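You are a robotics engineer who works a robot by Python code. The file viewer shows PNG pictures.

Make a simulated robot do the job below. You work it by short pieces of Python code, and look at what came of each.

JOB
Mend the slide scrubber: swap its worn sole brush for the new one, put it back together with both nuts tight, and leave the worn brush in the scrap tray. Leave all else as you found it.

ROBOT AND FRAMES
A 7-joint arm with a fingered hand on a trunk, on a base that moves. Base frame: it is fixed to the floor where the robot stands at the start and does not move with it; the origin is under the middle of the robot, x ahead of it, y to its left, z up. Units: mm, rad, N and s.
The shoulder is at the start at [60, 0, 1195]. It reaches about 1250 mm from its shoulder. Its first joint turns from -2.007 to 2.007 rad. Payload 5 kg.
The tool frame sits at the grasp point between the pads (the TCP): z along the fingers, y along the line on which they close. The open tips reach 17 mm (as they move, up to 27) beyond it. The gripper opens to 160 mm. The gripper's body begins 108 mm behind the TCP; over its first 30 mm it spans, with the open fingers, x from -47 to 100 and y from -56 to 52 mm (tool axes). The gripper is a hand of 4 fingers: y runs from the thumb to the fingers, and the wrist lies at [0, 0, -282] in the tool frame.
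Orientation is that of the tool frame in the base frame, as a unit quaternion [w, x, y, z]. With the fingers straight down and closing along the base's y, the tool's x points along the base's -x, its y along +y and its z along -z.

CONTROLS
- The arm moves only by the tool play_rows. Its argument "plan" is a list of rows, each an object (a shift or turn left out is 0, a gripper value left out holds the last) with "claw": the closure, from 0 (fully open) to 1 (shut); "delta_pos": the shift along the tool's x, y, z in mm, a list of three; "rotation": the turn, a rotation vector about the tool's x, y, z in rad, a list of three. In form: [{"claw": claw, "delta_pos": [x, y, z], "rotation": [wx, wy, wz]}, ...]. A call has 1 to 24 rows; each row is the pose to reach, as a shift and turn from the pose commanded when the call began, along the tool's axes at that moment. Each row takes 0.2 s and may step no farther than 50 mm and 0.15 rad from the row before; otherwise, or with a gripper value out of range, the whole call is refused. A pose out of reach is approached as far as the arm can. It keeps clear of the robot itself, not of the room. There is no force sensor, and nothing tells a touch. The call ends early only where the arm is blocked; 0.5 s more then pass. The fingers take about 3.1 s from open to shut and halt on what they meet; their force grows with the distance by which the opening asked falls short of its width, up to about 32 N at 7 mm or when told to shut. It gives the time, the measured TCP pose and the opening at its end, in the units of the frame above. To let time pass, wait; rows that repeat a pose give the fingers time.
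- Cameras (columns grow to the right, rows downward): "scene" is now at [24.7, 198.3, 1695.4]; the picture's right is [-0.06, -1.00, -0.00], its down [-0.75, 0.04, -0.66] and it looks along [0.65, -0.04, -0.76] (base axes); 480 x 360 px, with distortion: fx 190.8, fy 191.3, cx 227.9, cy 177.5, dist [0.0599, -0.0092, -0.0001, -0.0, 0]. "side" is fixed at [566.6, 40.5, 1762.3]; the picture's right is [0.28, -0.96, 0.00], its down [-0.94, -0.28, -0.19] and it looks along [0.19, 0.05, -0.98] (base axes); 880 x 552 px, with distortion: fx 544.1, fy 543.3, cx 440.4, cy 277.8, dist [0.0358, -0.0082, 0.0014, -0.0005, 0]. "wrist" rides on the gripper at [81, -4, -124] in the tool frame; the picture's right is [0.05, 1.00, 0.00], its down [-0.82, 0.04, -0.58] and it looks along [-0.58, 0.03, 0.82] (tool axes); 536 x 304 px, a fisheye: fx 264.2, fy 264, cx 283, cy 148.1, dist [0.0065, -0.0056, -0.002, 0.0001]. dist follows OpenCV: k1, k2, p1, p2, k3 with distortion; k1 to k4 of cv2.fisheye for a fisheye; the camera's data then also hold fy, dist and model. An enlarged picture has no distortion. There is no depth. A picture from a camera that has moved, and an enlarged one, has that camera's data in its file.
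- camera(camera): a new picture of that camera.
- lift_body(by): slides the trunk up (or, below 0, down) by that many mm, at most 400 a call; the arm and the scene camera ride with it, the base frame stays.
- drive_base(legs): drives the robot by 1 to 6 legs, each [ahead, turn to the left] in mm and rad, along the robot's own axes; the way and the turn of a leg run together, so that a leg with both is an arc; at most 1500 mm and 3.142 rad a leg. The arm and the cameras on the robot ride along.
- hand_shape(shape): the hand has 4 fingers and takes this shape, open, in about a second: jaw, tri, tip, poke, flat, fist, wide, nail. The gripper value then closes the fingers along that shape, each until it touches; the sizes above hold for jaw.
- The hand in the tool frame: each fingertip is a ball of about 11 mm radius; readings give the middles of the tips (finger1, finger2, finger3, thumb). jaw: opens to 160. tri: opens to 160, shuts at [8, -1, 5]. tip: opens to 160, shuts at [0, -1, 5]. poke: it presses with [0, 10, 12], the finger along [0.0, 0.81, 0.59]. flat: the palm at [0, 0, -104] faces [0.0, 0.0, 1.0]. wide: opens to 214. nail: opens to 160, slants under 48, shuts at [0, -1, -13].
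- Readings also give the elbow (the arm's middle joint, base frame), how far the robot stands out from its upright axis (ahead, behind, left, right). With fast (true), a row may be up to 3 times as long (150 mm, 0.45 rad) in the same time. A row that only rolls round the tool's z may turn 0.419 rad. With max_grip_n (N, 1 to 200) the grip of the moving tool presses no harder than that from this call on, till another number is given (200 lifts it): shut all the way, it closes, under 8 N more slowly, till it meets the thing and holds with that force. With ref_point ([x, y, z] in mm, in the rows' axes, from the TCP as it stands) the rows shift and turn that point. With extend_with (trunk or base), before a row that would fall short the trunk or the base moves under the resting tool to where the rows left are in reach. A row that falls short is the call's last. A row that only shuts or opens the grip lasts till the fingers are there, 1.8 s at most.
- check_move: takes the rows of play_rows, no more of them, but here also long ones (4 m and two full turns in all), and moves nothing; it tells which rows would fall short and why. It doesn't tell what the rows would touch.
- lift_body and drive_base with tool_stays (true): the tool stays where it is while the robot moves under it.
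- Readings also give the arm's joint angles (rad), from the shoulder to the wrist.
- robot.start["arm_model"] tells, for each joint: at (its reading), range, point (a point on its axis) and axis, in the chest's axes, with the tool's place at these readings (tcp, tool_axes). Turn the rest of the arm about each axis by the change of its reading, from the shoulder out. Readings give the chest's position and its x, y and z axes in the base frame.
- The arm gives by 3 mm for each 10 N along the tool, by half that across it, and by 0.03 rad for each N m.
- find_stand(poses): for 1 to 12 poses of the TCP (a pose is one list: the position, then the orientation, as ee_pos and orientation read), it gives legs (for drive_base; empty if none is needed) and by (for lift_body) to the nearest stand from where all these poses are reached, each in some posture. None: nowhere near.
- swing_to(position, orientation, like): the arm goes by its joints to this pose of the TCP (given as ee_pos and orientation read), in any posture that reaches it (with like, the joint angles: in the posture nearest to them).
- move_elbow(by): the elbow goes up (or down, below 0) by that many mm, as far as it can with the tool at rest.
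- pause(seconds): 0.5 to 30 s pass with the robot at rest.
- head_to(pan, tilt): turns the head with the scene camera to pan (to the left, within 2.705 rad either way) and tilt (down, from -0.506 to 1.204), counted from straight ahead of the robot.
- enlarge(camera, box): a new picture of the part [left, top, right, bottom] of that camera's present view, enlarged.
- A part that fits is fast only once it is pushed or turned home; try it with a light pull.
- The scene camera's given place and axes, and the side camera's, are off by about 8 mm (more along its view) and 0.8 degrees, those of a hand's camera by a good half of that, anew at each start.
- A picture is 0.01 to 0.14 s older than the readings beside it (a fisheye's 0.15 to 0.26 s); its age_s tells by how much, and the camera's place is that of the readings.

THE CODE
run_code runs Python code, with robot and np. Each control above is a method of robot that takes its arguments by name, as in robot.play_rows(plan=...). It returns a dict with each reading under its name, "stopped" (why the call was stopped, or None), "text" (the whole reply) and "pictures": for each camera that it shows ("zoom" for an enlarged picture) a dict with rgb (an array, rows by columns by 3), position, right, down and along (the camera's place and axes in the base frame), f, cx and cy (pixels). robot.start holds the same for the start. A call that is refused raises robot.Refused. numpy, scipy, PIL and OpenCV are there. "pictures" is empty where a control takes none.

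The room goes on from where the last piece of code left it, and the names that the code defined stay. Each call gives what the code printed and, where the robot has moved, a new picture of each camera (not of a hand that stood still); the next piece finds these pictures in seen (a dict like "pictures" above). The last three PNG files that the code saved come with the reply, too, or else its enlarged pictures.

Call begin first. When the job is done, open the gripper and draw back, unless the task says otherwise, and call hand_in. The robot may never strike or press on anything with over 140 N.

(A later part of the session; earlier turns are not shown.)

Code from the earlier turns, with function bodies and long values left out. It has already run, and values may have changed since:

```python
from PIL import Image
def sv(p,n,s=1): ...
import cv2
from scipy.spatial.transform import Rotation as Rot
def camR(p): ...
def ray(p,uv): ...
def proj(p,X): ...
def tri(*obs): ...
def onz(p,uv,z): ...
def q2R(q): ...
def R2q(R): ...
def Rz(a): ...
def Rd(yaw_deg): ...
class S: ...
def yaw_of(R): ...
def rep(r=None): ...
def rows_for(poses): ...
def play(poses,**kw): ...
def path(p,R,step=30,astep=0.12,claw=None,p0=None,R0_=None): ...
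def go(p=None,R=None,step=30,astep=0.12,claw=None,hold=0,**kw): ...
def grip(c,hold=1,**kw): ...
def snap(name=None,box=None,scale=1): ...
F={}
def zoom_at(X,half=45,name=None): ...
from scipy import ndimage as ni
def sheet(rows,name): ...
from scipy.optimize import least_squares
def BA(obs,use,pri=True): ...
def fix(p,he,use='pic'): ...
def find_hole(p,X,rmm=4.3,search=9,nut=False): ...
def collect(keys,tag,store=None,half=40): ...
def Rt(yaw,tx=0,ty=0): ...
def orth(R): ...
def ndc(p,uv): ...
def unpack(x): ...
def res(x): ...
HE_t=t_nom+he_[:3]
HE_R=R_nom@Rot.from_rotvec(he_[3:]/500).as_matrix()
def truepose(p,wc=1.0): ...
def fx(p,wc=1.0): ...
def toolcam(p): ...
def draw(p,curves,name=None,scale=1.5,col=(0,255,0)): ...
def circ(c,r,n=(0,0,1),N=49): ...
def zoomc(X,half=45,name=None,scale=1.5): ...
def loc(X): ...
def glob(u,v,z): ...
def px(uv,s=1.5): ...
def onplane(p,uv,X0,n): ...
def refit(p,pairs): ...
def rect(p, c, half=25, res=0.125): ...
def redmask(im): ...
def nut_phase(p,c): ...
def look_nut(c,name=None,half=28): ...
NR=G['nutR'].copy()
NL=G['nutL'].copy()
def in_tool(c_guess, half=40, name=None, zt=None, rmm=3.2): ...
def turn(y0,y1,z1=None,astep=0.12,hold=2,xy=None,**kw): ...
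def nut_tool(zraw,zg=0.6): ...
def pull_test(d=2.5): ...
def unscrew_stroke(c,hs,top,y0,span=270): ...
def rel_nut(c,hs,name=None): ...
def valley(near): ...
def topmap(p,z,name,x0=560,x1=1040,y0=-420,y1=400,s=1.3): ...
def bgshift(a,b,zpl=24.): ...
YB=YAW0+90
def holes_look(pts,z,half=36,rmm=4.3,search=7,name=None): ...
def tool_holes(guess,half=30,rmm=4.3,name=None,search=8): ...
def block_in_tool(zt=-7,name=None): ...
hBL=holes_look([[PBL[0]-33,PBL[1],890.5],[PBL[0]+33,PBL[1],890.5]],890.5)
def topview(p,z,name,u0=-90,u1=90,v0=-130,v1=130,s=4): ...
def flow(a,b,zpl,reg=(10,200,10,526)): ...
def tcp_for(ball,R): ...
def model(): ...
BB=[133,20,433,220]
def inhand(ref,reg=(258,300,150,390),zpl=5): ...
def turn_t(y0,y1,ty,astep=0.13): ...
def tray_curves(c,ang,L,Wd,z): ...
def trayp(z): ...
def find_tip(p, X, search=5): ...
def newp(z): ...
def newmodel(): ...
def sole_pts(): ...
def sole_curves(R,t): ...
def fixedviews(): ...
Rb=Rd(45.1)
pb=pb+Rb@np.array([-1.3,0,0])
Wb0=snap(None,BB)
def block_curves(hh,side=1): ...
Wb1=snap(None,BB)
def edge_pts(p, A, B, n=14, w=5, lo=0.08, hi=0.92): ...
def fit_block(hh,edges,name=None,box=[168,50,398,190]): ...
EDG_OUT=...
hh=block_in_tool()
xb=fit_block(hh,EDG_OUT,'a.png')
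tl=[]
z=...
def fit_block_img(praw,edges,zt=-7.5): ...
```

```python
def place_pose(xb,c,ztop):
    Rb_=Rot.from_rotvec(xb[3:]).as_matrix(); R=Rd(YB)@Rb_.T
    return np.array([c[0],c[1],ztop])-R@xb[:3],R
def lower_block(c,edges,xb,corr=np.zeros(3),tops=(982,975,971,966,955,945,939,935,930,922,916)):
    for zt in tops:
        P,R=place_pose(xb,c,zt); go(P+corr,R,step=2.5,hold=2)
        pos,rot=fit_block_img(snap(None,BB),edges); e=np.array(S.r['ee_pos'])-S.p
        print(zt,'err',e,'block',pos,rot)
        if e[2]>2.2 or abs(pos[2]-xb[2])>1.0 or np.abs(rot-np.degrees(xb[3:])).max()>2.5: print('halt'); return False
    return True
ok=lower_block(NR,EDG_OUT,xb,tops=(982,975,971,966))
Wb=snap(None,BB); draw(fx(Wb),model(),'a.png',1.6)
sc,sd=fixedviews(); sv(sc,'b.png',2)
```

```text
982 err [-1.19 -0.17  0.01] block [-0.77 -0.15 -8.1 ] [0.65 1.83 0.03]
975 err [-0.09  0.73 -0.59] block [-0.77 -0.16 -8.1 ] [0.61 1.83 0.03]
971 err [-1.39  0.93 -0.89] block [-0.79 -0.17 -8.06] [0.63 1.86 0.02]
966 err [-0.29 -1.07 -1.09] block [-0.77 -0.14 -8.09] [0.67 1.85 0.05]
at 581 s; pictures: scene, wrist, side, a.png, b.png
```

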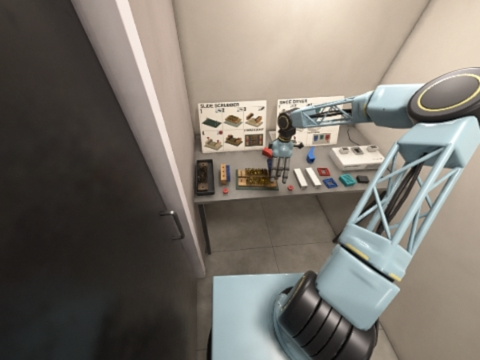

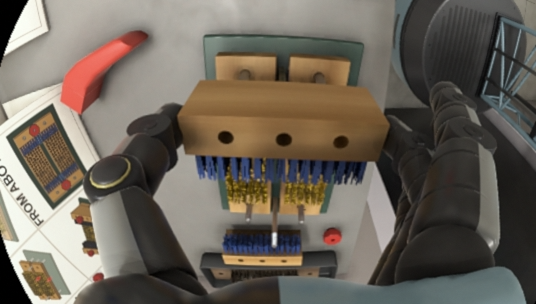

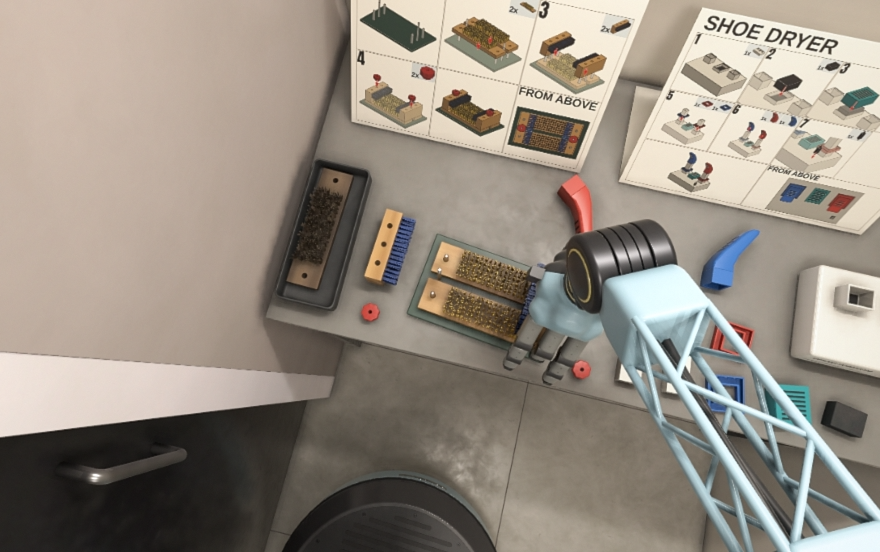

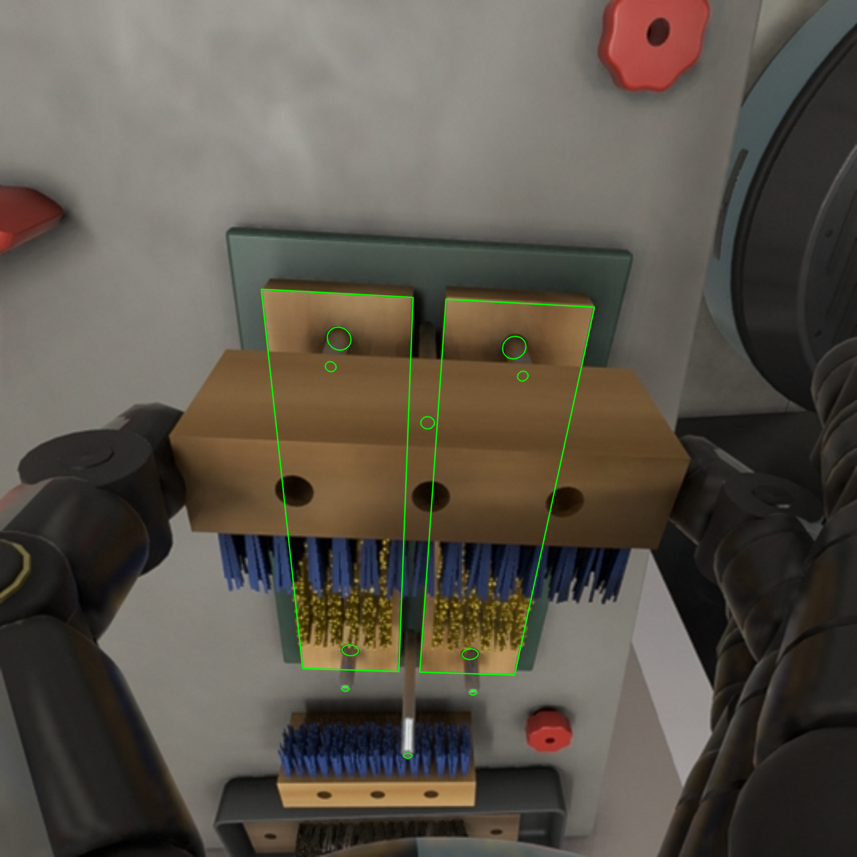

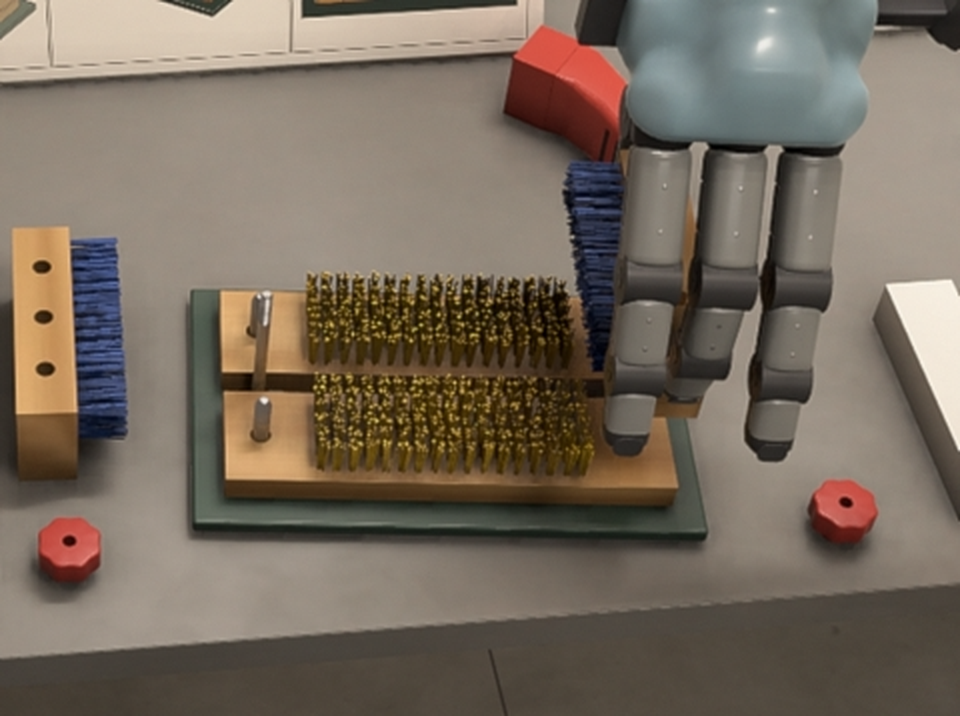

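```python
ok=lower_block(NR,EDG_OUT,xb,tops=(955,944,939,935,930,922,917,914.5))
if ok:
    P,R=place_pose(xb,NR,912.3); go(P,R,hold=2); print(np.array(S.r['ee_pos'])-S.p,*fit_block_img(snap(None,BB),EDG_OUT))
    P,R=place_pose(xb,NR,914.6); go(P,R,hold=1)
    grip(0.12,4); S.r=robot.pause(seconds=0.5); rep(); go(P+[0,0,30],step=8); go(P+[0,0,90],Rd(YB),step=15,hold=2)
    h=holes_look([F['hRn'],F['hRf']],914.5); print([None if a is None else a-F[k] for a,k in zip(h,['hRn','hRf'])])
snap('a.png',BB,1.5)
sc,sd=fixedviews(); sv(sc,'b.png',2)
```

```text
955 err [ 0.81  0.43 -1.39] block [-0.83 -0.24 -8.01] [ 0.57  1.92 -0.02]
944 err [-1.79 -1.27 -1.89] block [-0.81 -0.13 -8.09] [0.68 1.96 0.09]
939 err [-1.09  0.23 -1.19] block [-0.83 -0.15 -8.07] [0.64 2.01 0.07]
935 err [-1.29  0.23 -1.89] block [-0.82 -0.14 -8.08] [0.65 1.99 0.08]
930 err [-1.39  0.33 -0.09] block [-0.85 -0.19 -8.08] [0.62 2.14 0.05]
922 err [0.21 0.33 0.61] block [-0.83 -0.2  -8.1 ] [0.59 2.08 0.02]
917 err [-1.69  0.43  1.31] block [-0.82 -0.19 -8.11] [0.59 2.05 0.03]
914.5 err [-1.09 -0.37 -0.19] block [-0.73 -0.08 -8.12] [0.63 1.66 0.14]
[-0.99 -0.47  1.61] [-0.71 -0.08 -8.42] [0.54 1.59 0.08]
t 593.5 pos [726.4, -90.7, 906.6] err [-0.79 -0.47  0.11] roterr(deg,base) [-0.13 -0.27 -0.12] yaw 86.2 w 141.4 stopped None
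   tips [[30.0, 124.0, -14.5], [0.0, 81.1, 7.6], [-30.4, 124.4, -16.1], [-0.2, -82.4, 4.9]] q [0.768, 0.972, 0.897, 1.77, -0.929, 0.895, -2.525]
[array([ 0.25, -1.21, -0.03]), array([ 0.35, -1.24,  0.08])]
at 596 s; pictures: scene, wrist, side, a.png, b.png
```

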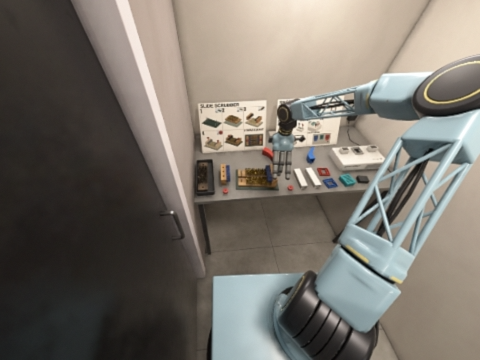

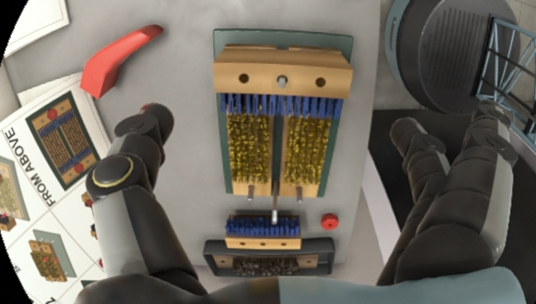

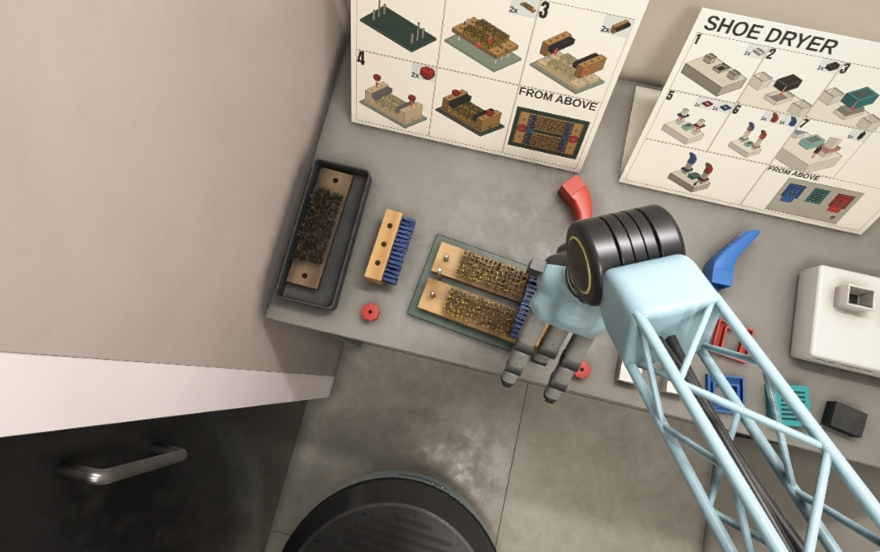

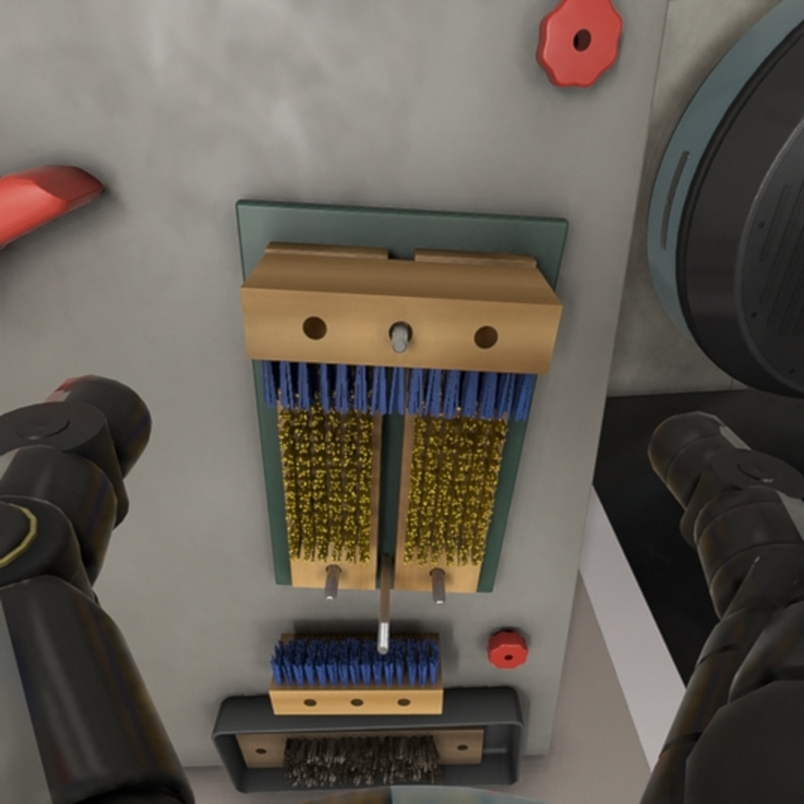

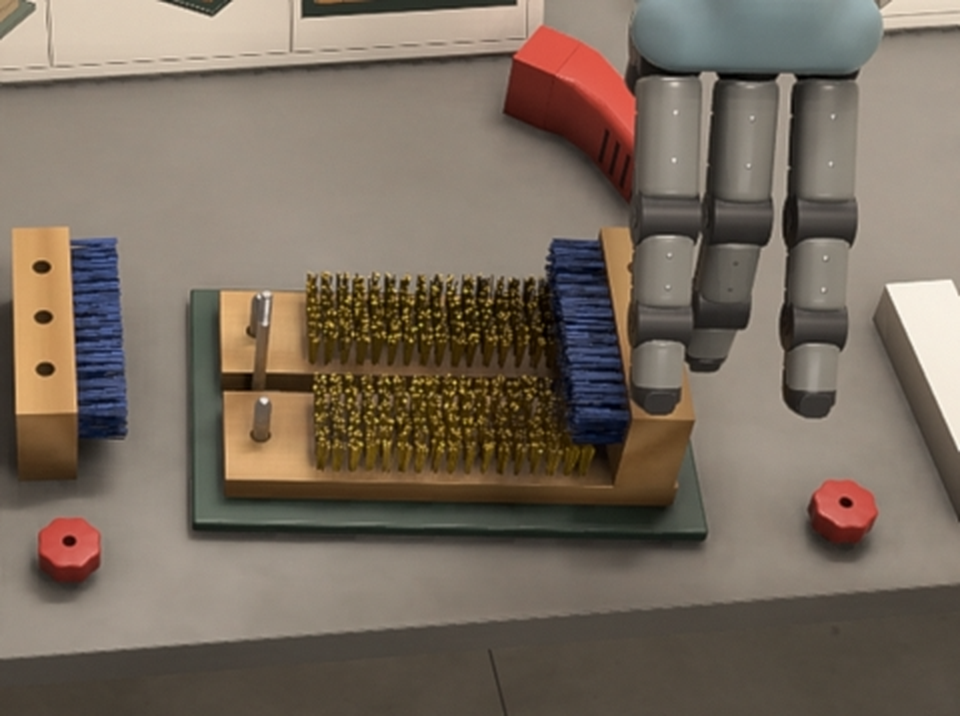

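```python
go([740,40,1000],Rd(YB),step=30); turn(YB,-90.2,astep=0.35,hold=0)
cB=(hBL[0]+hBL[1])/2; Rb=Rd(-90.2); go([cB[0],cB[1],965],Rb,step=25,hold=2); rep()
h=holes_look(hBL,890.5); print(h); cB=(cB+(h[0]+h[1])/2)/2; d_=h[1]-h[0]; print(cB,np.degrees(np.arctan2(d_[1],d_[0]))-90)
pb=np.r_[cB[:2],883.8]+Rb@np.array([0,0.8,0])
go(pb+[0,0,25],Rb,step=12); go(pb,step=6,hold=2); rep(); pos,rot=fit_block_img(snap('a.png',BB,1.4),EDG_OUT); print(pos,rot)
```

```text
t 601.8 pos [761.5, 188.3, 965.5] err [0.48 1.16 0.5 ] roterr(deg,base) [0.   0.   0.12] yaw -90.1 w 141.4 stopped None
   tips [[30.0, 124.0, -14.5], [0.0, 81.1, 7.6], [-30.4, 124.4, -16.1], [-0.2, -82.4, 4.9]] q [-0.08, 0.749, 0.262, 1.611, -0.246, 0.815, 0.447]
[array([728.8 , 187.56, 890.5 ]), array([794.91, 187.3 , 890.5 ])]
[761.44 187.29 890.5 ] -90.23043668089758
t 604.6 pos [760.8, 186.2, 883.4] err [-1.44 -1.08 -0.4 ] roterr(deg,base) [0.   0.   0.12] yaw -90.1 w 141.4 stopped None
   tips [[30.0, 124.0, -14.5], [0.0, 81.1, 7.6], [-30.4, 124.4, -16.1], [-0.2, -82.4, 4.9]] q [-0.103, 0.855, 0.227, 1.618, -0.265, 0.7, 0.459]
[ 1.5   0.16 -6.41] [ 0.11 -0.12  0.28]
at 605 s; pictures: scene, wrist, side, a.png
```

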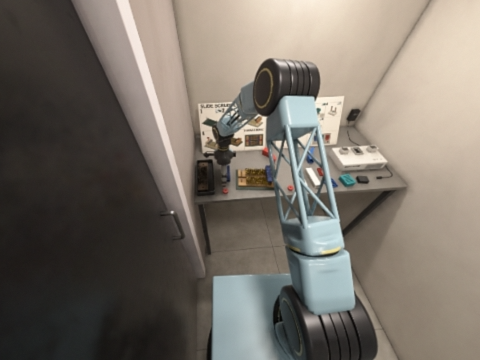

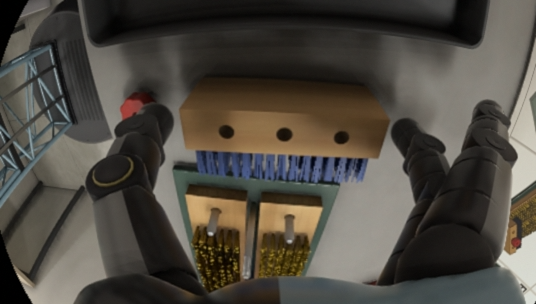

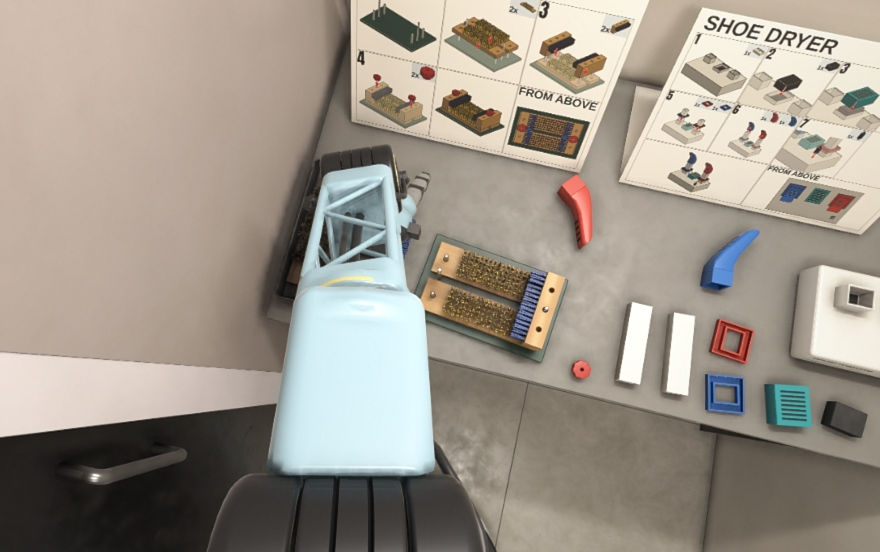

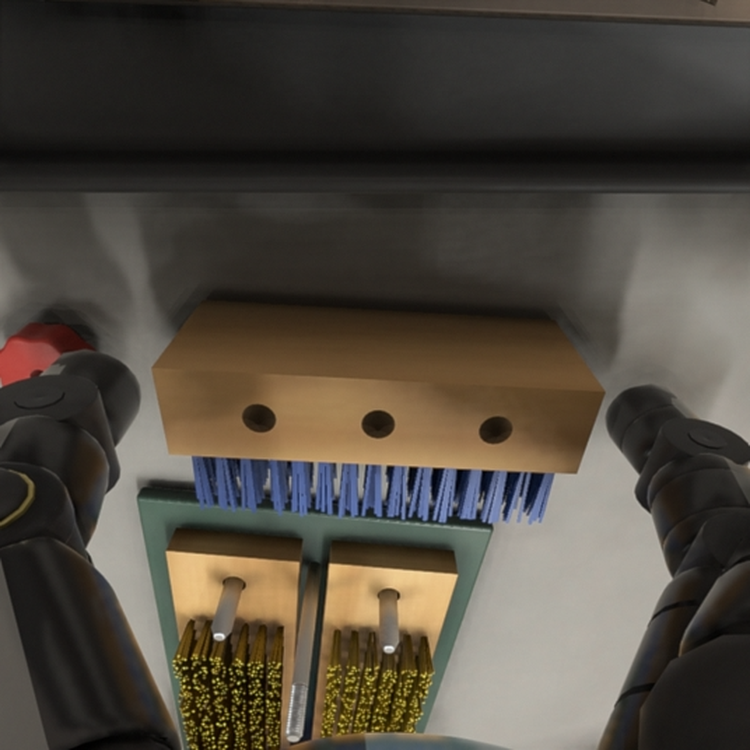

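```python
pb=pb+Rb@np.array([-0.5,0.9,-0.0]); go(pb,hold=2)
grip(0.26,2,max_grip_n=25); grip(1.0,5); rep(); print(*fit_block_img(snap(None,BB),EDG_OUT))
go(pb+[0,0,20],step=4); go(pb+[0,0,112],step=12); go([NL[0],NL[1]-2,995],Rd(YB-180),step=20,hold=2); S.yaw=YB-180; rep(); hh=block_in_tool()
xb=fit_block(hh,EDG_OUT,'a.png')
tl=[]
for u in(-32.95,32.95):
    X=glob(u,87.8,890); z=zoomc(X,18); tl.append(draw(z,[circ(X,2),circ(X-[0,0,25.5],4.4)],None,1.0))
Image.fromarray(np.hstack(tl)).save('b.png'); print('est hand',z['P']-S.p,np.degrees(Rot.from_matrix(z['R']@S.R.T).as_rotvec()))
```

```text
t 608.8 pos [762.6, 186.0, 884.1] err [-0.54 -0.78  0.3 ] roterr(deg,base) [0.   0.   0.12] yaw -90.1 w 118.6 stopped None
   tips [[30.6, 94.3, 3.9], [-0.1, 65.2, 7.9], [-29.6, 95.4, 3.9], [0.8, -71.3, 3.5]] q [-0.103, 0.857, 0.227, 1.614, -0.267, 0.698, 0.459]
[ 1.04 -1.66 -7.99] [0.71 1.02 0.17]
t 613.9 pos [737.8, 82.2, 993.8] err [-1.11 -1.39 -1.2 ] roterr(deg,base) [ 0.24 -0.09  0.16] yaw -93.6 w 118.5 stopped None
   tips [[30.6, 94.3, 3.9], [-0.1, 65.2, 7.9], [-29.6, 94.8, 3.7], [0.8, -71.3, 3.5]] q [0.065, 0.641, 0.25, 1.737, -0.206, 0.789, 0.347]
block holes(tool) at z [ 0.49 31.56 -7.  ] [  0.12 -34.91  -7.  ] sep 66.47 | scaled [ 1.18 31.24 -8.07] [  0.82 -34.66  -8.07]
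block in tool: pos [ 0.8  -1.64 -7.82] rot deg [0.71 1.75 0.16] n [14, 8, 14, 13, 14] med res 0.058046310546154
est hand [ 0.12 -0.82 -0.73] [ 0.12 -0.07  0.09]
at 614 s; pictures: scene, wrist, side, a.png, b.png
```

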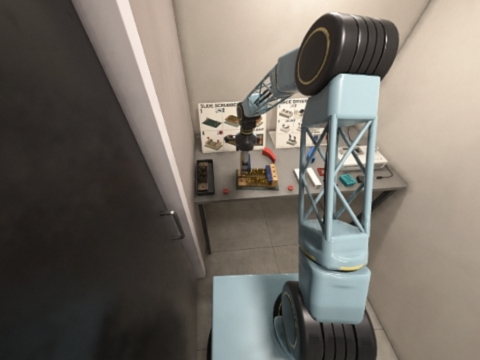

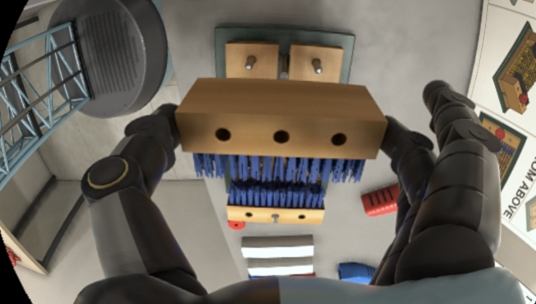

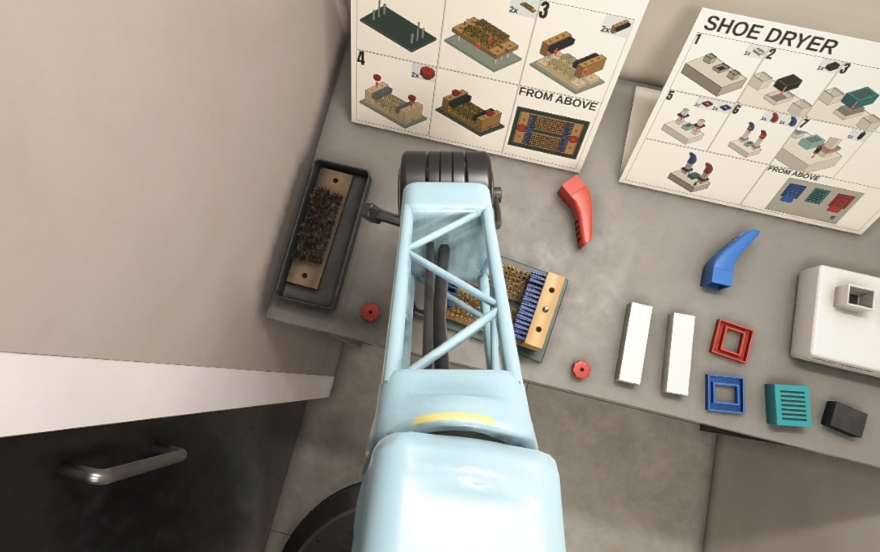

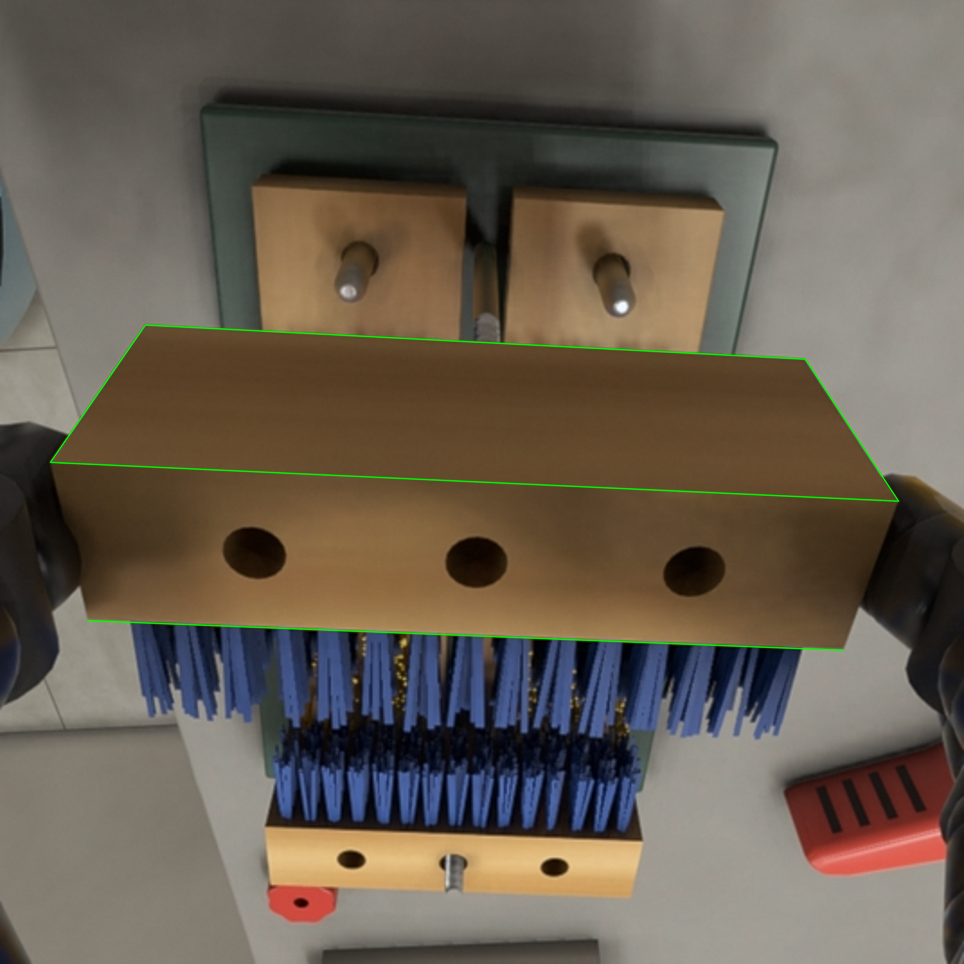

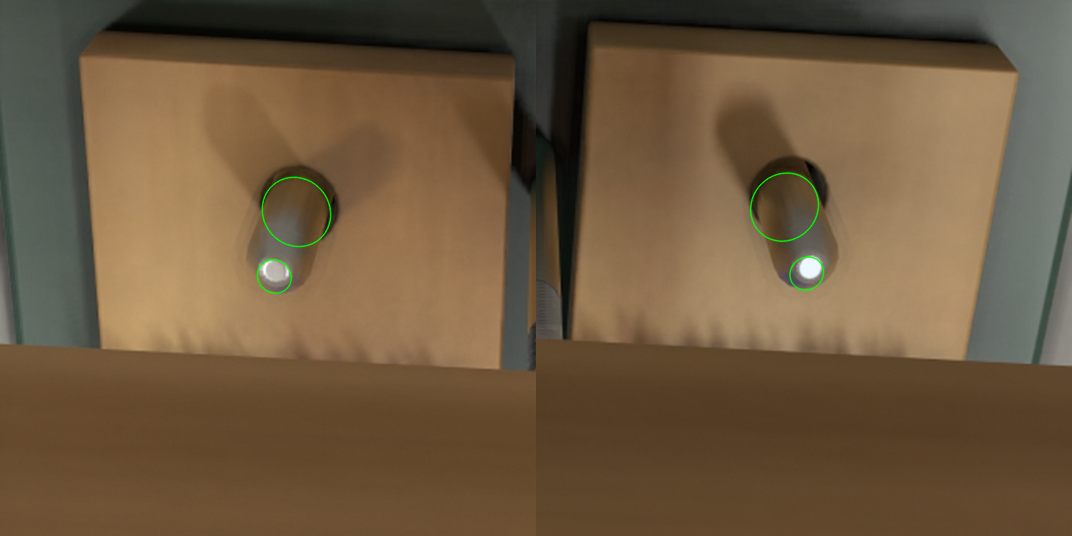

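```python
def place_pose(xb,c,ztop):
    Rb_=Rot.from_rotvec(xb[3:]).as_matrix(); R=Rd(YB-180)@Rb_.T
    return np.array([c[0],c[1],ztop])-R@xb[:3],R
corr=np.array([0.2,0.8,0])
for it in range(2):
    P,R=place_pose(xb,NL,1003); go(P+corr,R,hold=1); P,R=place_pose(xb,NL,996); go(P+corr,R,step=2.5,hold=3)
    tl=[];ds=[]
    for u in(-32.95,32.95):
        X=glob(u,87.8,889.5); z=zoomc(X,18); z.update(position=P+R@HE_t-[0,0,0.7],right=(R@HE_R)[:,0],down=(R@HE_R)[:,1],along=(R@HE_R)[:,2])
        uv,rr=find_tip(z,X,4); ds.append(onz(z,uv,889.5)-X); im=draw(z,[circ(X,2),circ(X-[0,0,25],4.4)],None,1.0); cv2.drawMarker(im,tuple(int(round(t)) for t in uv),(255,0,0),0,10,1); tl.append(im)
    print(corr,ds,np.array(S.r['ee_pos'])-S.p,*fit_block_img(snap(None,BB),EDG_OUT))
    Image.fromarray(np.hstack(tl)).save('ab'[it]+'.png')
    corr=corr+np.mean(ds,0)*0.7
print(corr)
```

```text
[0.2 0.8 0. ] [array([-1.28, -0.61,  0.  ]), array([ 0.32, -1.03,  0.  ])] [-0.58 -0.35 -1.53] [ 0.81 -1.65 -7.83] [0.77 1.83 0.18]
[-0.14  0.22  0.  ] [array([-1.  ,  0.18,  0.  ]), array([ 0.72, -0.13,  0.  ])] [-0.44 -0.97 -0.53] [ 0.78 -1.64 -7.79] [0.74 1.88 0.19]
[-0.23  0.24  0.  ]
at 618 s; pictures: scene, wrist, side, a.png, b.png
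```

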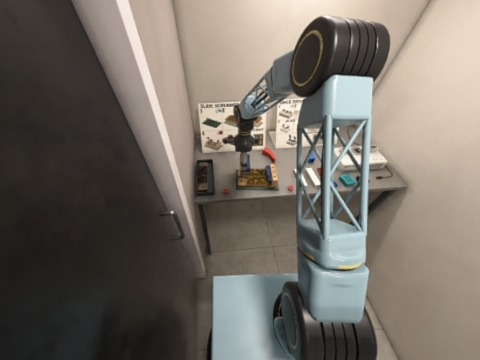

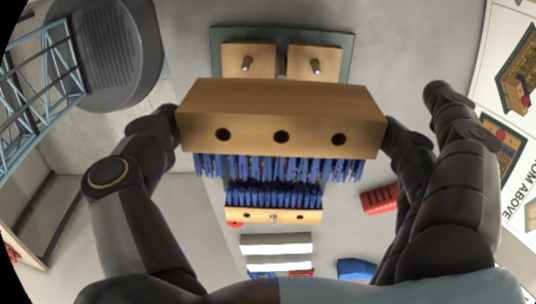

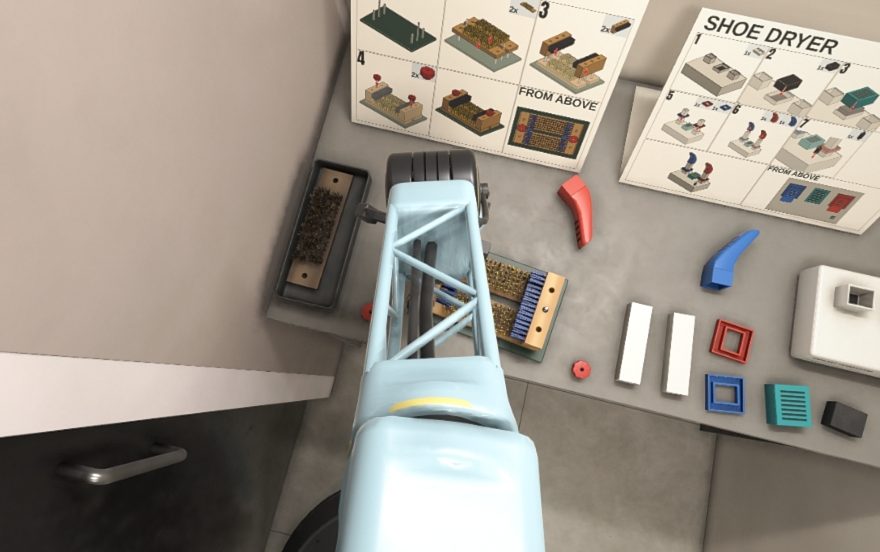

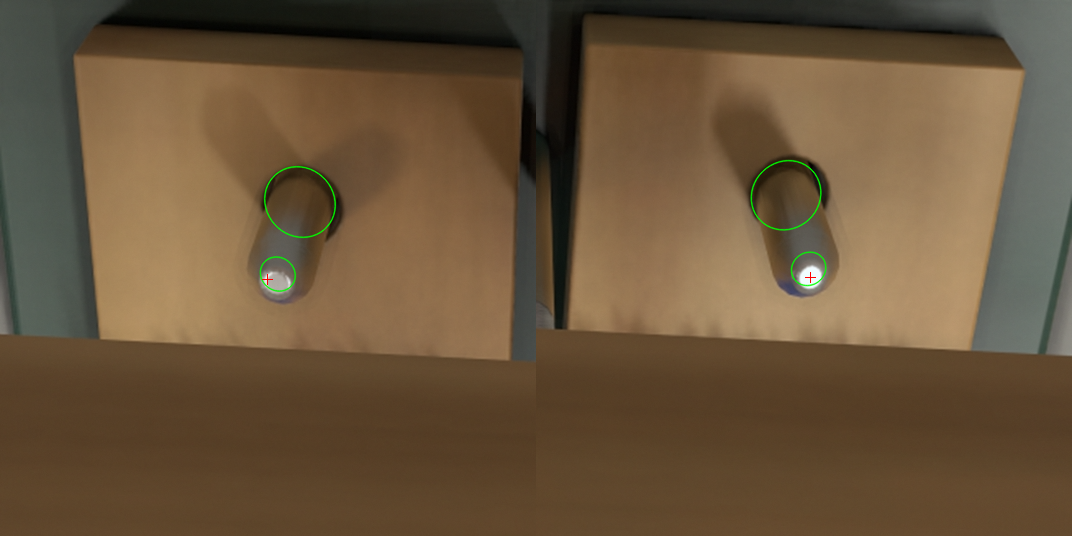

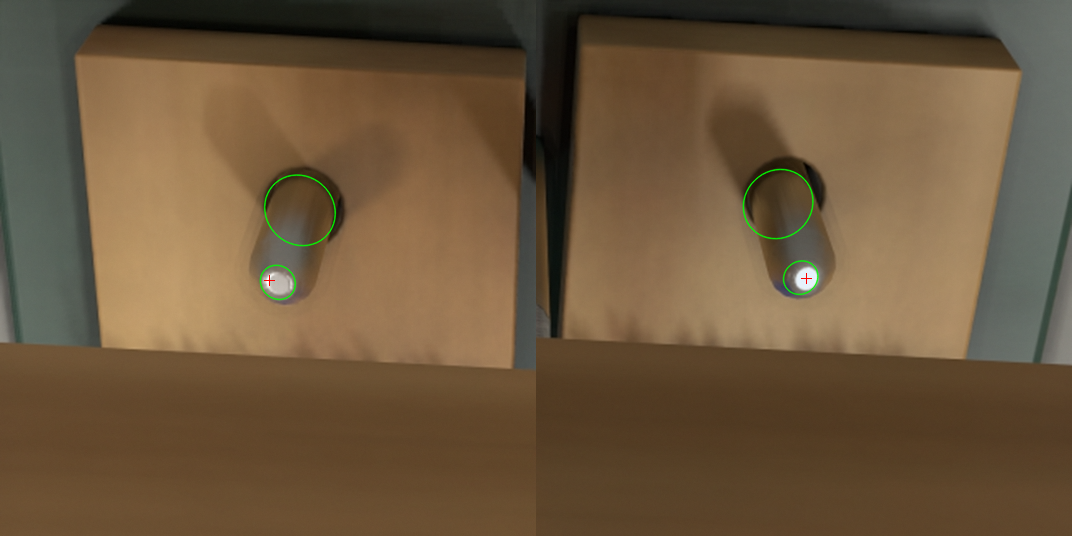

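```python
corr=np.array([0.2,0.3,0])
ok=lower_block(NL,EDG_OUT,xb,corr,tops=(982,975,971,966,955,944,939,935,930,922,917,914.5))
if ok:
    P,R=place_pose(xb,NL,912.3); go(P+corr,R,hold=2); print(np.array(S.r['ee_pos'])-S.p,*fit_block_img(snap(None,BB),EDG_OUT))
    P,R=place_pose(xb,NL,914.6); go(P+corr,R,hold=1)
    grip(0.12,4); S.r=robot.pause(seconds=0.5); rep(); go(P+[0,0,30],step=8); go(P+[0,0,90],Rd(YB-180),step=15,hold=2)
    h=holes_look([F['hLn'],F['hLf']],914.5); print([None if a is None else a-F[k] for a,k in zip(h,['hLn','hLf'])])
snap('a.png',BB,1.5)
sc,sd=fixedviews(); sv(sc,'b.png',2)
```

```text
982 err [ 0.02 -0.55  0.07] block [ 0.78 -1.62 -7.79] [0.78 1.91 0.2 ]
975 err [-0.68  1.35 -0.23] block [ 0.78 -1.63 -7.81] [0.79 1.93 0.21]
971 err [-1.18  0.95 -0.93] block [ 0.77 -1.6  -7.78] [0.79 1.96 0.21]
966 err [-0.18 -0.25 -1.13] block [ 0.78 -1.58 -7.8 ] [0.86 1.95 0.24]
955 err [-1.48 -0.15 -0.73] block [ 0.75 -1.58 -7.79] [0.8  2.03 0.23]
944 err [-1.28 -0.15 -1.63] block [ 0.76 -1.54 -7.55] [0.45 2.1  0.15]
939 err [-0.68 -0.15 -0.13] block [ 0.76 -1.46 -7.5 ] [0.52 2.1  0.22]
935 err [-0.68 -0.15 -0.83] block [ 0.85 -1.54 -7.5 ] [0.46 1.68 0.18]
930 err [-0.18 -0.65 -1.03] block [ 0.72 -1.67 -7.5 ] [0.39 2.33 0.13]
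922 err [-0.78  0.55 -1.73] block [ 0.68 -1.55 -7.49] [0.42 2.59 0.15]
917 err [-1.28  0.05 -0.93] block [ 0.69 -1.53 -7.53] [0.44 2.57 0.17]
914.5 err [ 0.02  0.25 -0.63] block [ 0.81 -1.47 -7.63] [0.53 1.99 0.23]
[0.12 0.35 1.17] [ 0.81 -1.53 -8.  ] [0.44 1.93 0.18]
t 635.2 pos [740.7, 83.7, 906.0] err [-0.08 -1.05 -0.83] roterr(deg,base) [-0.17  0.01 -0.08] yaw -93.7 w 142.7 stopped None
   tips [[30.1, 125.6, -14.5], [0.0, 80.5, 7.0], [-30.6, 124.1, -15.1], [-0.3, -83.0, 5.5]] q [0.01, 0.763, 0.201, 1.745, -0.283, 0.658, 0.424]
[array([ 1.24,  1.58, -0.08]), array([ 0.9 ,  1.39, -0.01])]
at 638 s; pictures: scene, wrist, side, a.png, b.png
```

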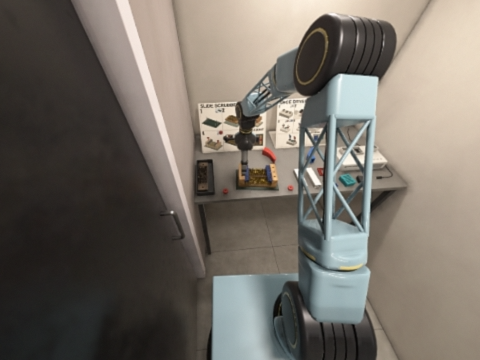

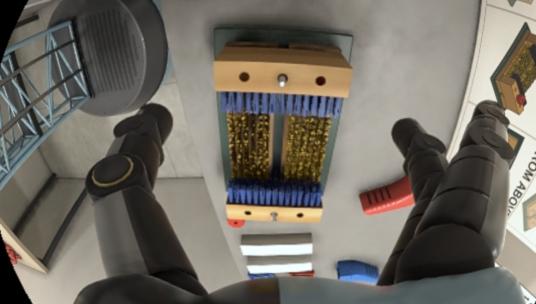

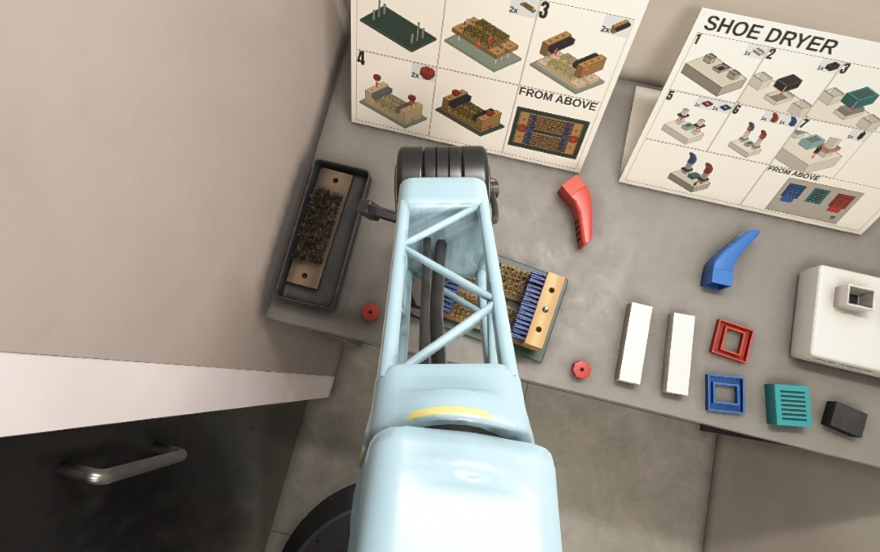

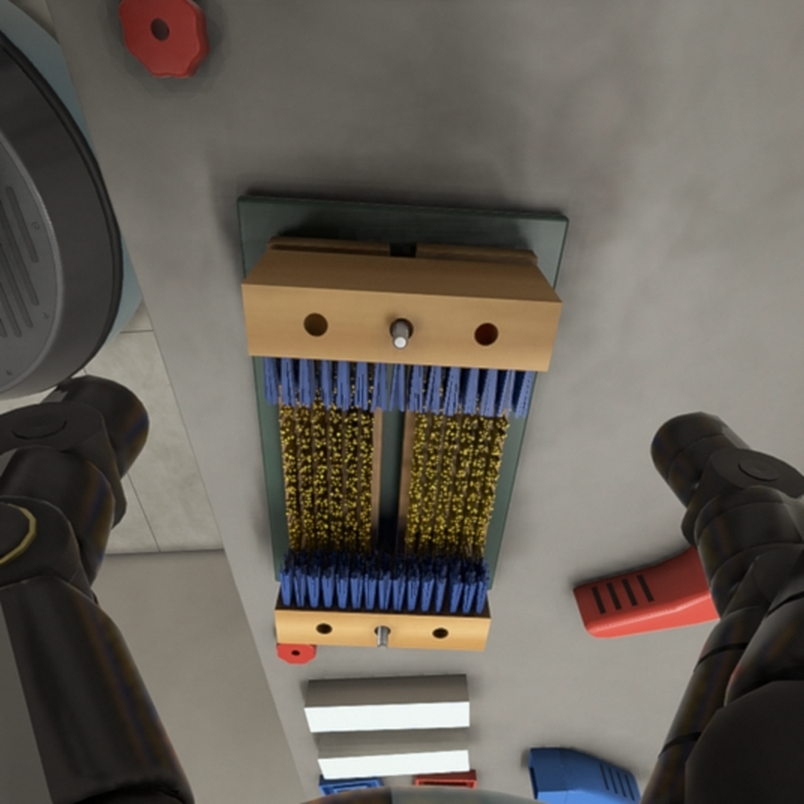

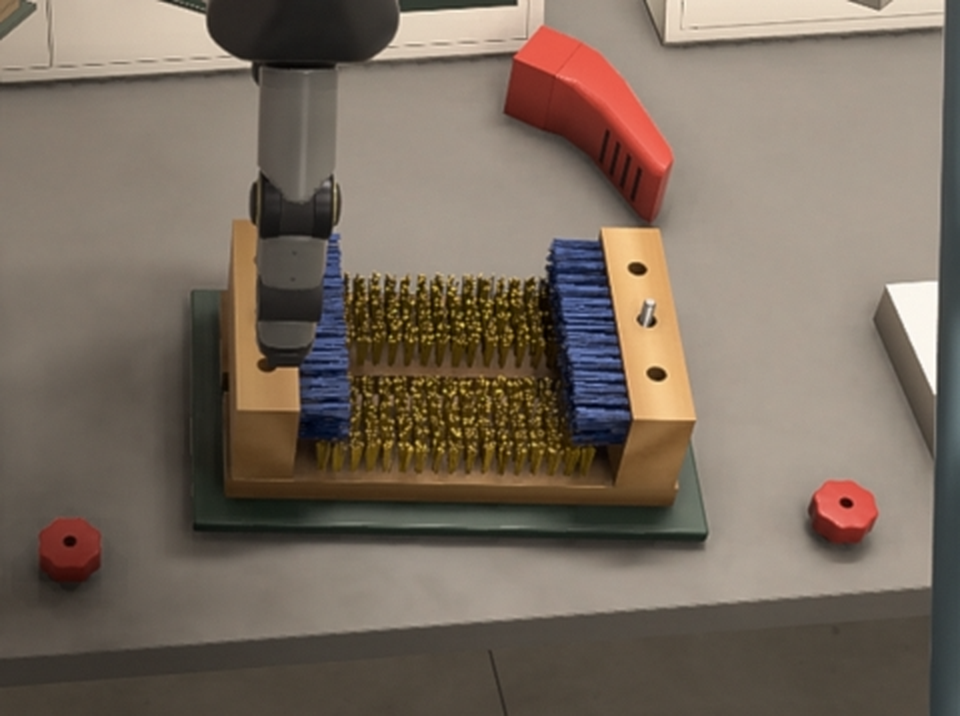

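```python
grip(0.72,1); turn(YB-180,88.1,astep=0.35,hold=0)
cN=np.array([650.7,180.2,859.5]); go([cN[0],cN[1],1000],step=30); go([cN[0],cN[1],885],step=20,hold=2); o=look_nut(cN); S.ph=o['ph']; yv=valley(88); print(yv)
go([cN[0],cN[1],860.8],Rd(yv),step=6,hold=2); S.yaw=yv; rep(); t=in_tool([0,0,1.0],name='a.png')
```

```text
nut: on axis [650.43 180.2  858.77]  at z [650.43 179.82 859.5 ] lobe phase 20.4 amp 0.62 r 14.3
87.88488635741902
t 647.8 pos [649.3, 179.3, 860.4] err [-1.4 -0.9 -0.4] roterr(deg,base) [-0.17 -0.32  0.17] yaw 88.1 w 44.6 stopped None
   tips [[30.1, 125.6, -14.5], [0.4, 33.1, 7.0], [-29.7, 123.5, -13.4], [0.3, -34.8, 4.2]] q [0.318, 0.946, 0.81, 1.93, -1.038, 0.754, -1.983]
tool: at z [-0.73 -0.21  1.  ]  at x=0 [ 0.   -0.25 -0.18] size 5.71 6.53
at 648 s; pictures: scene, wrist, side, a.png
```

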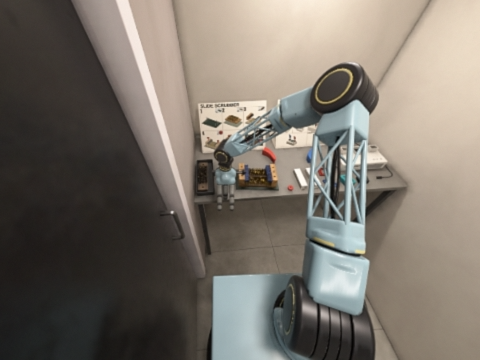

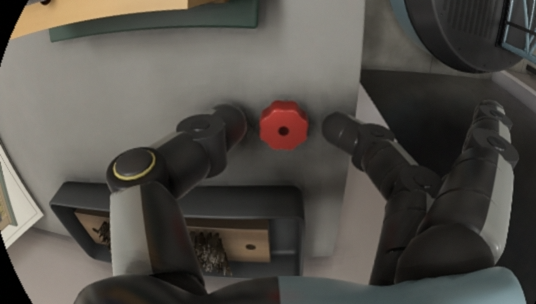

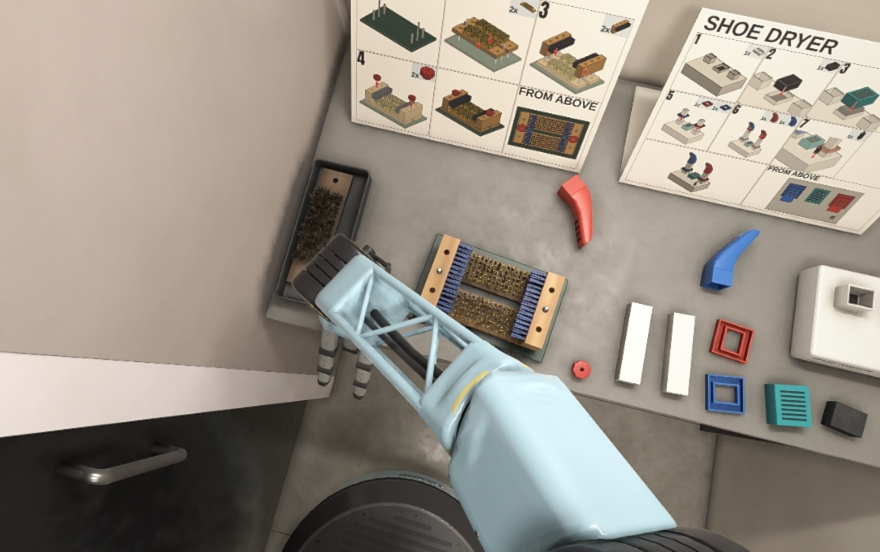

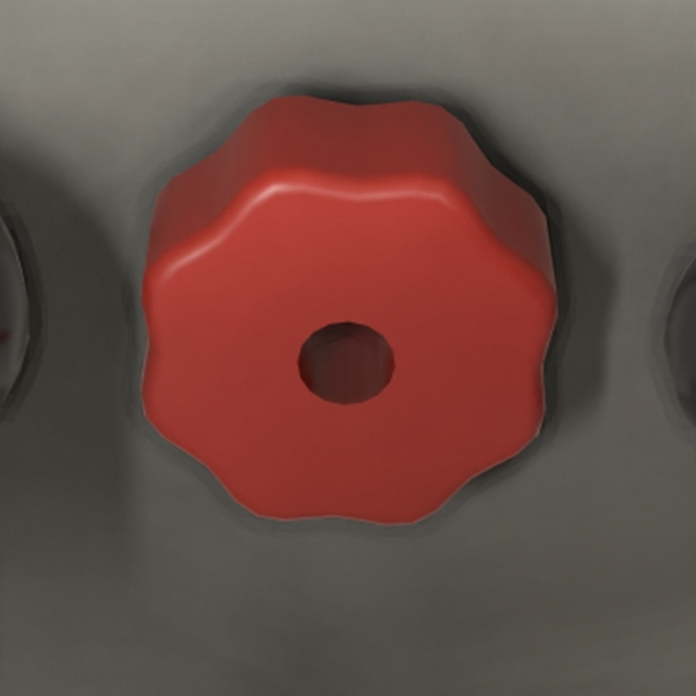

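```python
NB=[243,85,323,165]
def nut_data(praw,zg=1.0):
    p=toolcam(praw); im=ni.gaussian_filter(p['rgb'].astype(float),(1,1,0))
    red=(im[...,0]-im[...,1])/(im[...,0]+im[...,1]+20); red2=(im[...,0]-im[...,1])-1.5*np.clip(im[...,1]-im[...,2],0,None)
    m=(red2/(im[...,0]+im[...,1]+20)>0.13)&redmask(im)|(red2/(im[...,0]+im[...,1]+20)>0.2)
    lab,n=ni.label(m); m=ni.binary_fill_holes(lab==np.argmax(np.bincount(lab.ravel())[1:])+1)
    b=find_hole(p,np.array([0,0,zg]),rmm=3.2,search=9,nut=True)
    cs=max(cv2.findContours(m.astype(np.uint8),cv2.RETR_EXTERNAL,cv2.CHAIN_APPROX_NONE)[0],key=len)[:,0].astype(float)[::4]
    c=cs.mean(0); ang=np.degrees(np.arctan2(cs[:,0]-c[0],cs[:,1]-c[1])); keep=(np.abs(ang)<52)|(np.abs(ang)>128); cs=cs[keep]
    # refine to the steepest colour change along the radius
    out=[]; ts=np.arange(-4,4.01,0.25)
    for q in cs:
        nn=(q-c)/np.linalg.norm(q-c); qq=q+ts[:,None]*nn; pr=ni.map_coordinates(red2,[qq[:,1],qq[:,0]],order=1); g=-ni.gaussian_filter1d(np.gradient(pr),2); out.append(qq[np.argmax(g)])
    cs=np.array(out)
    return p,cs,np.array([ray(p,q)[1] for q in cs]),ray(p,b[1])[1]
def nut_res(x,sh,D,dh):
    R=Rot.from_rotvec(x[3:6]).as_matrix(); o=R.T@(HE_t-x[:3]); d=D@R
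    zs=np.linspace(sh[2],sh[3],14); t=(zs[None]-o[2])/d[:,2:3]; X=o[0]+t*d[:,0:1]; Y=o[1]+t*d[:,1:2]
    th=np.arctan2(Y,X); f=(np.hypot(X,Y)-(sh[0]-sh[1]*np.cos(8*th)+sh[4]*np.cos(16*th))).min(1)
    e=R.T@dh; h=o+e*(0-o[2])/e[2]
    return np.r_[f/0.1,h[:2]/0.02]
def nut_calib(praw,z):
    p,cs,D,dh=nut_data(praw)
    s=least_squares(lambda v:nut_res(np.r_[v[0],v[1],z,0,0,v[2]],v[3:],D,dh),[0,0,0,14.3,0.7,0.5,12,0],loss='cauchy'); print('calib',s.x,np.median(np.abs(s.fun))*0.1); return s.x[3:]
def nut_pose(praw=None,name=None,zg=1.0):
    praw=praw or snap(None,NB); p,cs,D,dh=nut_data(praw,zg)
    s=least_squares(lambda v:nut_res(v,NSH,D,dh),[0,0,zg,0,0,0],loss='cauchy',x_scale=[1,1,1,.05,.05,.05]); x=s.x
    R=Rot.from_rotvec(x[3:]).as_matrix(); bot=x[:3]+R@[0,0,19.]
    print('nut top',x[:3],'rot',np.degrees(x[3:]),'bottom',bot,'res %.3f'%(np.median(np.abs(s.fun))*0.1))
    if name:
        im=p['rgb'].copy()
        for q in cs: cv2.circle(im,tuple(int(round(t)) for t in q),1,(0,255,0),-1)
        Image.fromarray(im).save(name)
    return x
N0=snap(None,NB); NSH=nut_calib(N0,0.6); x0=nut_pose(N0,'a.png')
go(S.p+S.R@np.array([x0[0],x0[1],0])*0.8,hold=2); nut_pose()
grip(0.8,2,max_grip_n=20); grip(1.0,5); rep(); nut_pose()
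go(S.p+[0,0,15],step=5); go([S.p[0],S.p[1],900],hold=2); xn=nut_pose(name='b.png')
```

```text
calib [-0.5  -0.16  0.   14.41  0.65  0.87 12.12  0.  ] 0.02217727773752376
nut top [-0.5 -0.2  0.6] rot [-0.34 -0.01 -0.15] bottom [-0.5  -0.09 19.6 ] res 0.020
nut top [-0.62 -0.49  0.99] rot [-0.44 -0.03 -0.17] bottom [-0.63 -0.34 19.99] res 0.022
t 651.9 pos [649.3, 179.3, 860.3] err [-1.58 -1.29 -0.5 ] roterr(deg,base) [-0.17 -0.32  0.17] yaw 88.1 w 23.1 stopped None
   tips [[30.3, 99.3, 3.4], [-0.7, 21.8, 6.3], [-30.4, 102.4, 1.3], [0.0, -22.7, 3.6]] q [0.318, 0.946, 0.81, 1.932, -1.038, 0.754, -1.983]
nut top [-0.61  0.92 -0.17] rot [ 1.73 -0.01 -0.09] bottom [-0.61  0.35 18.83] res 0.024
nut top [-0.65  0.87 -0.07] rot [ 1.64 -0.15 -0.12] bottom [-0.7   0.33 18.92] res 0.028
at 654 s; pictures: scene, wrist, side, a.png, b.png
```

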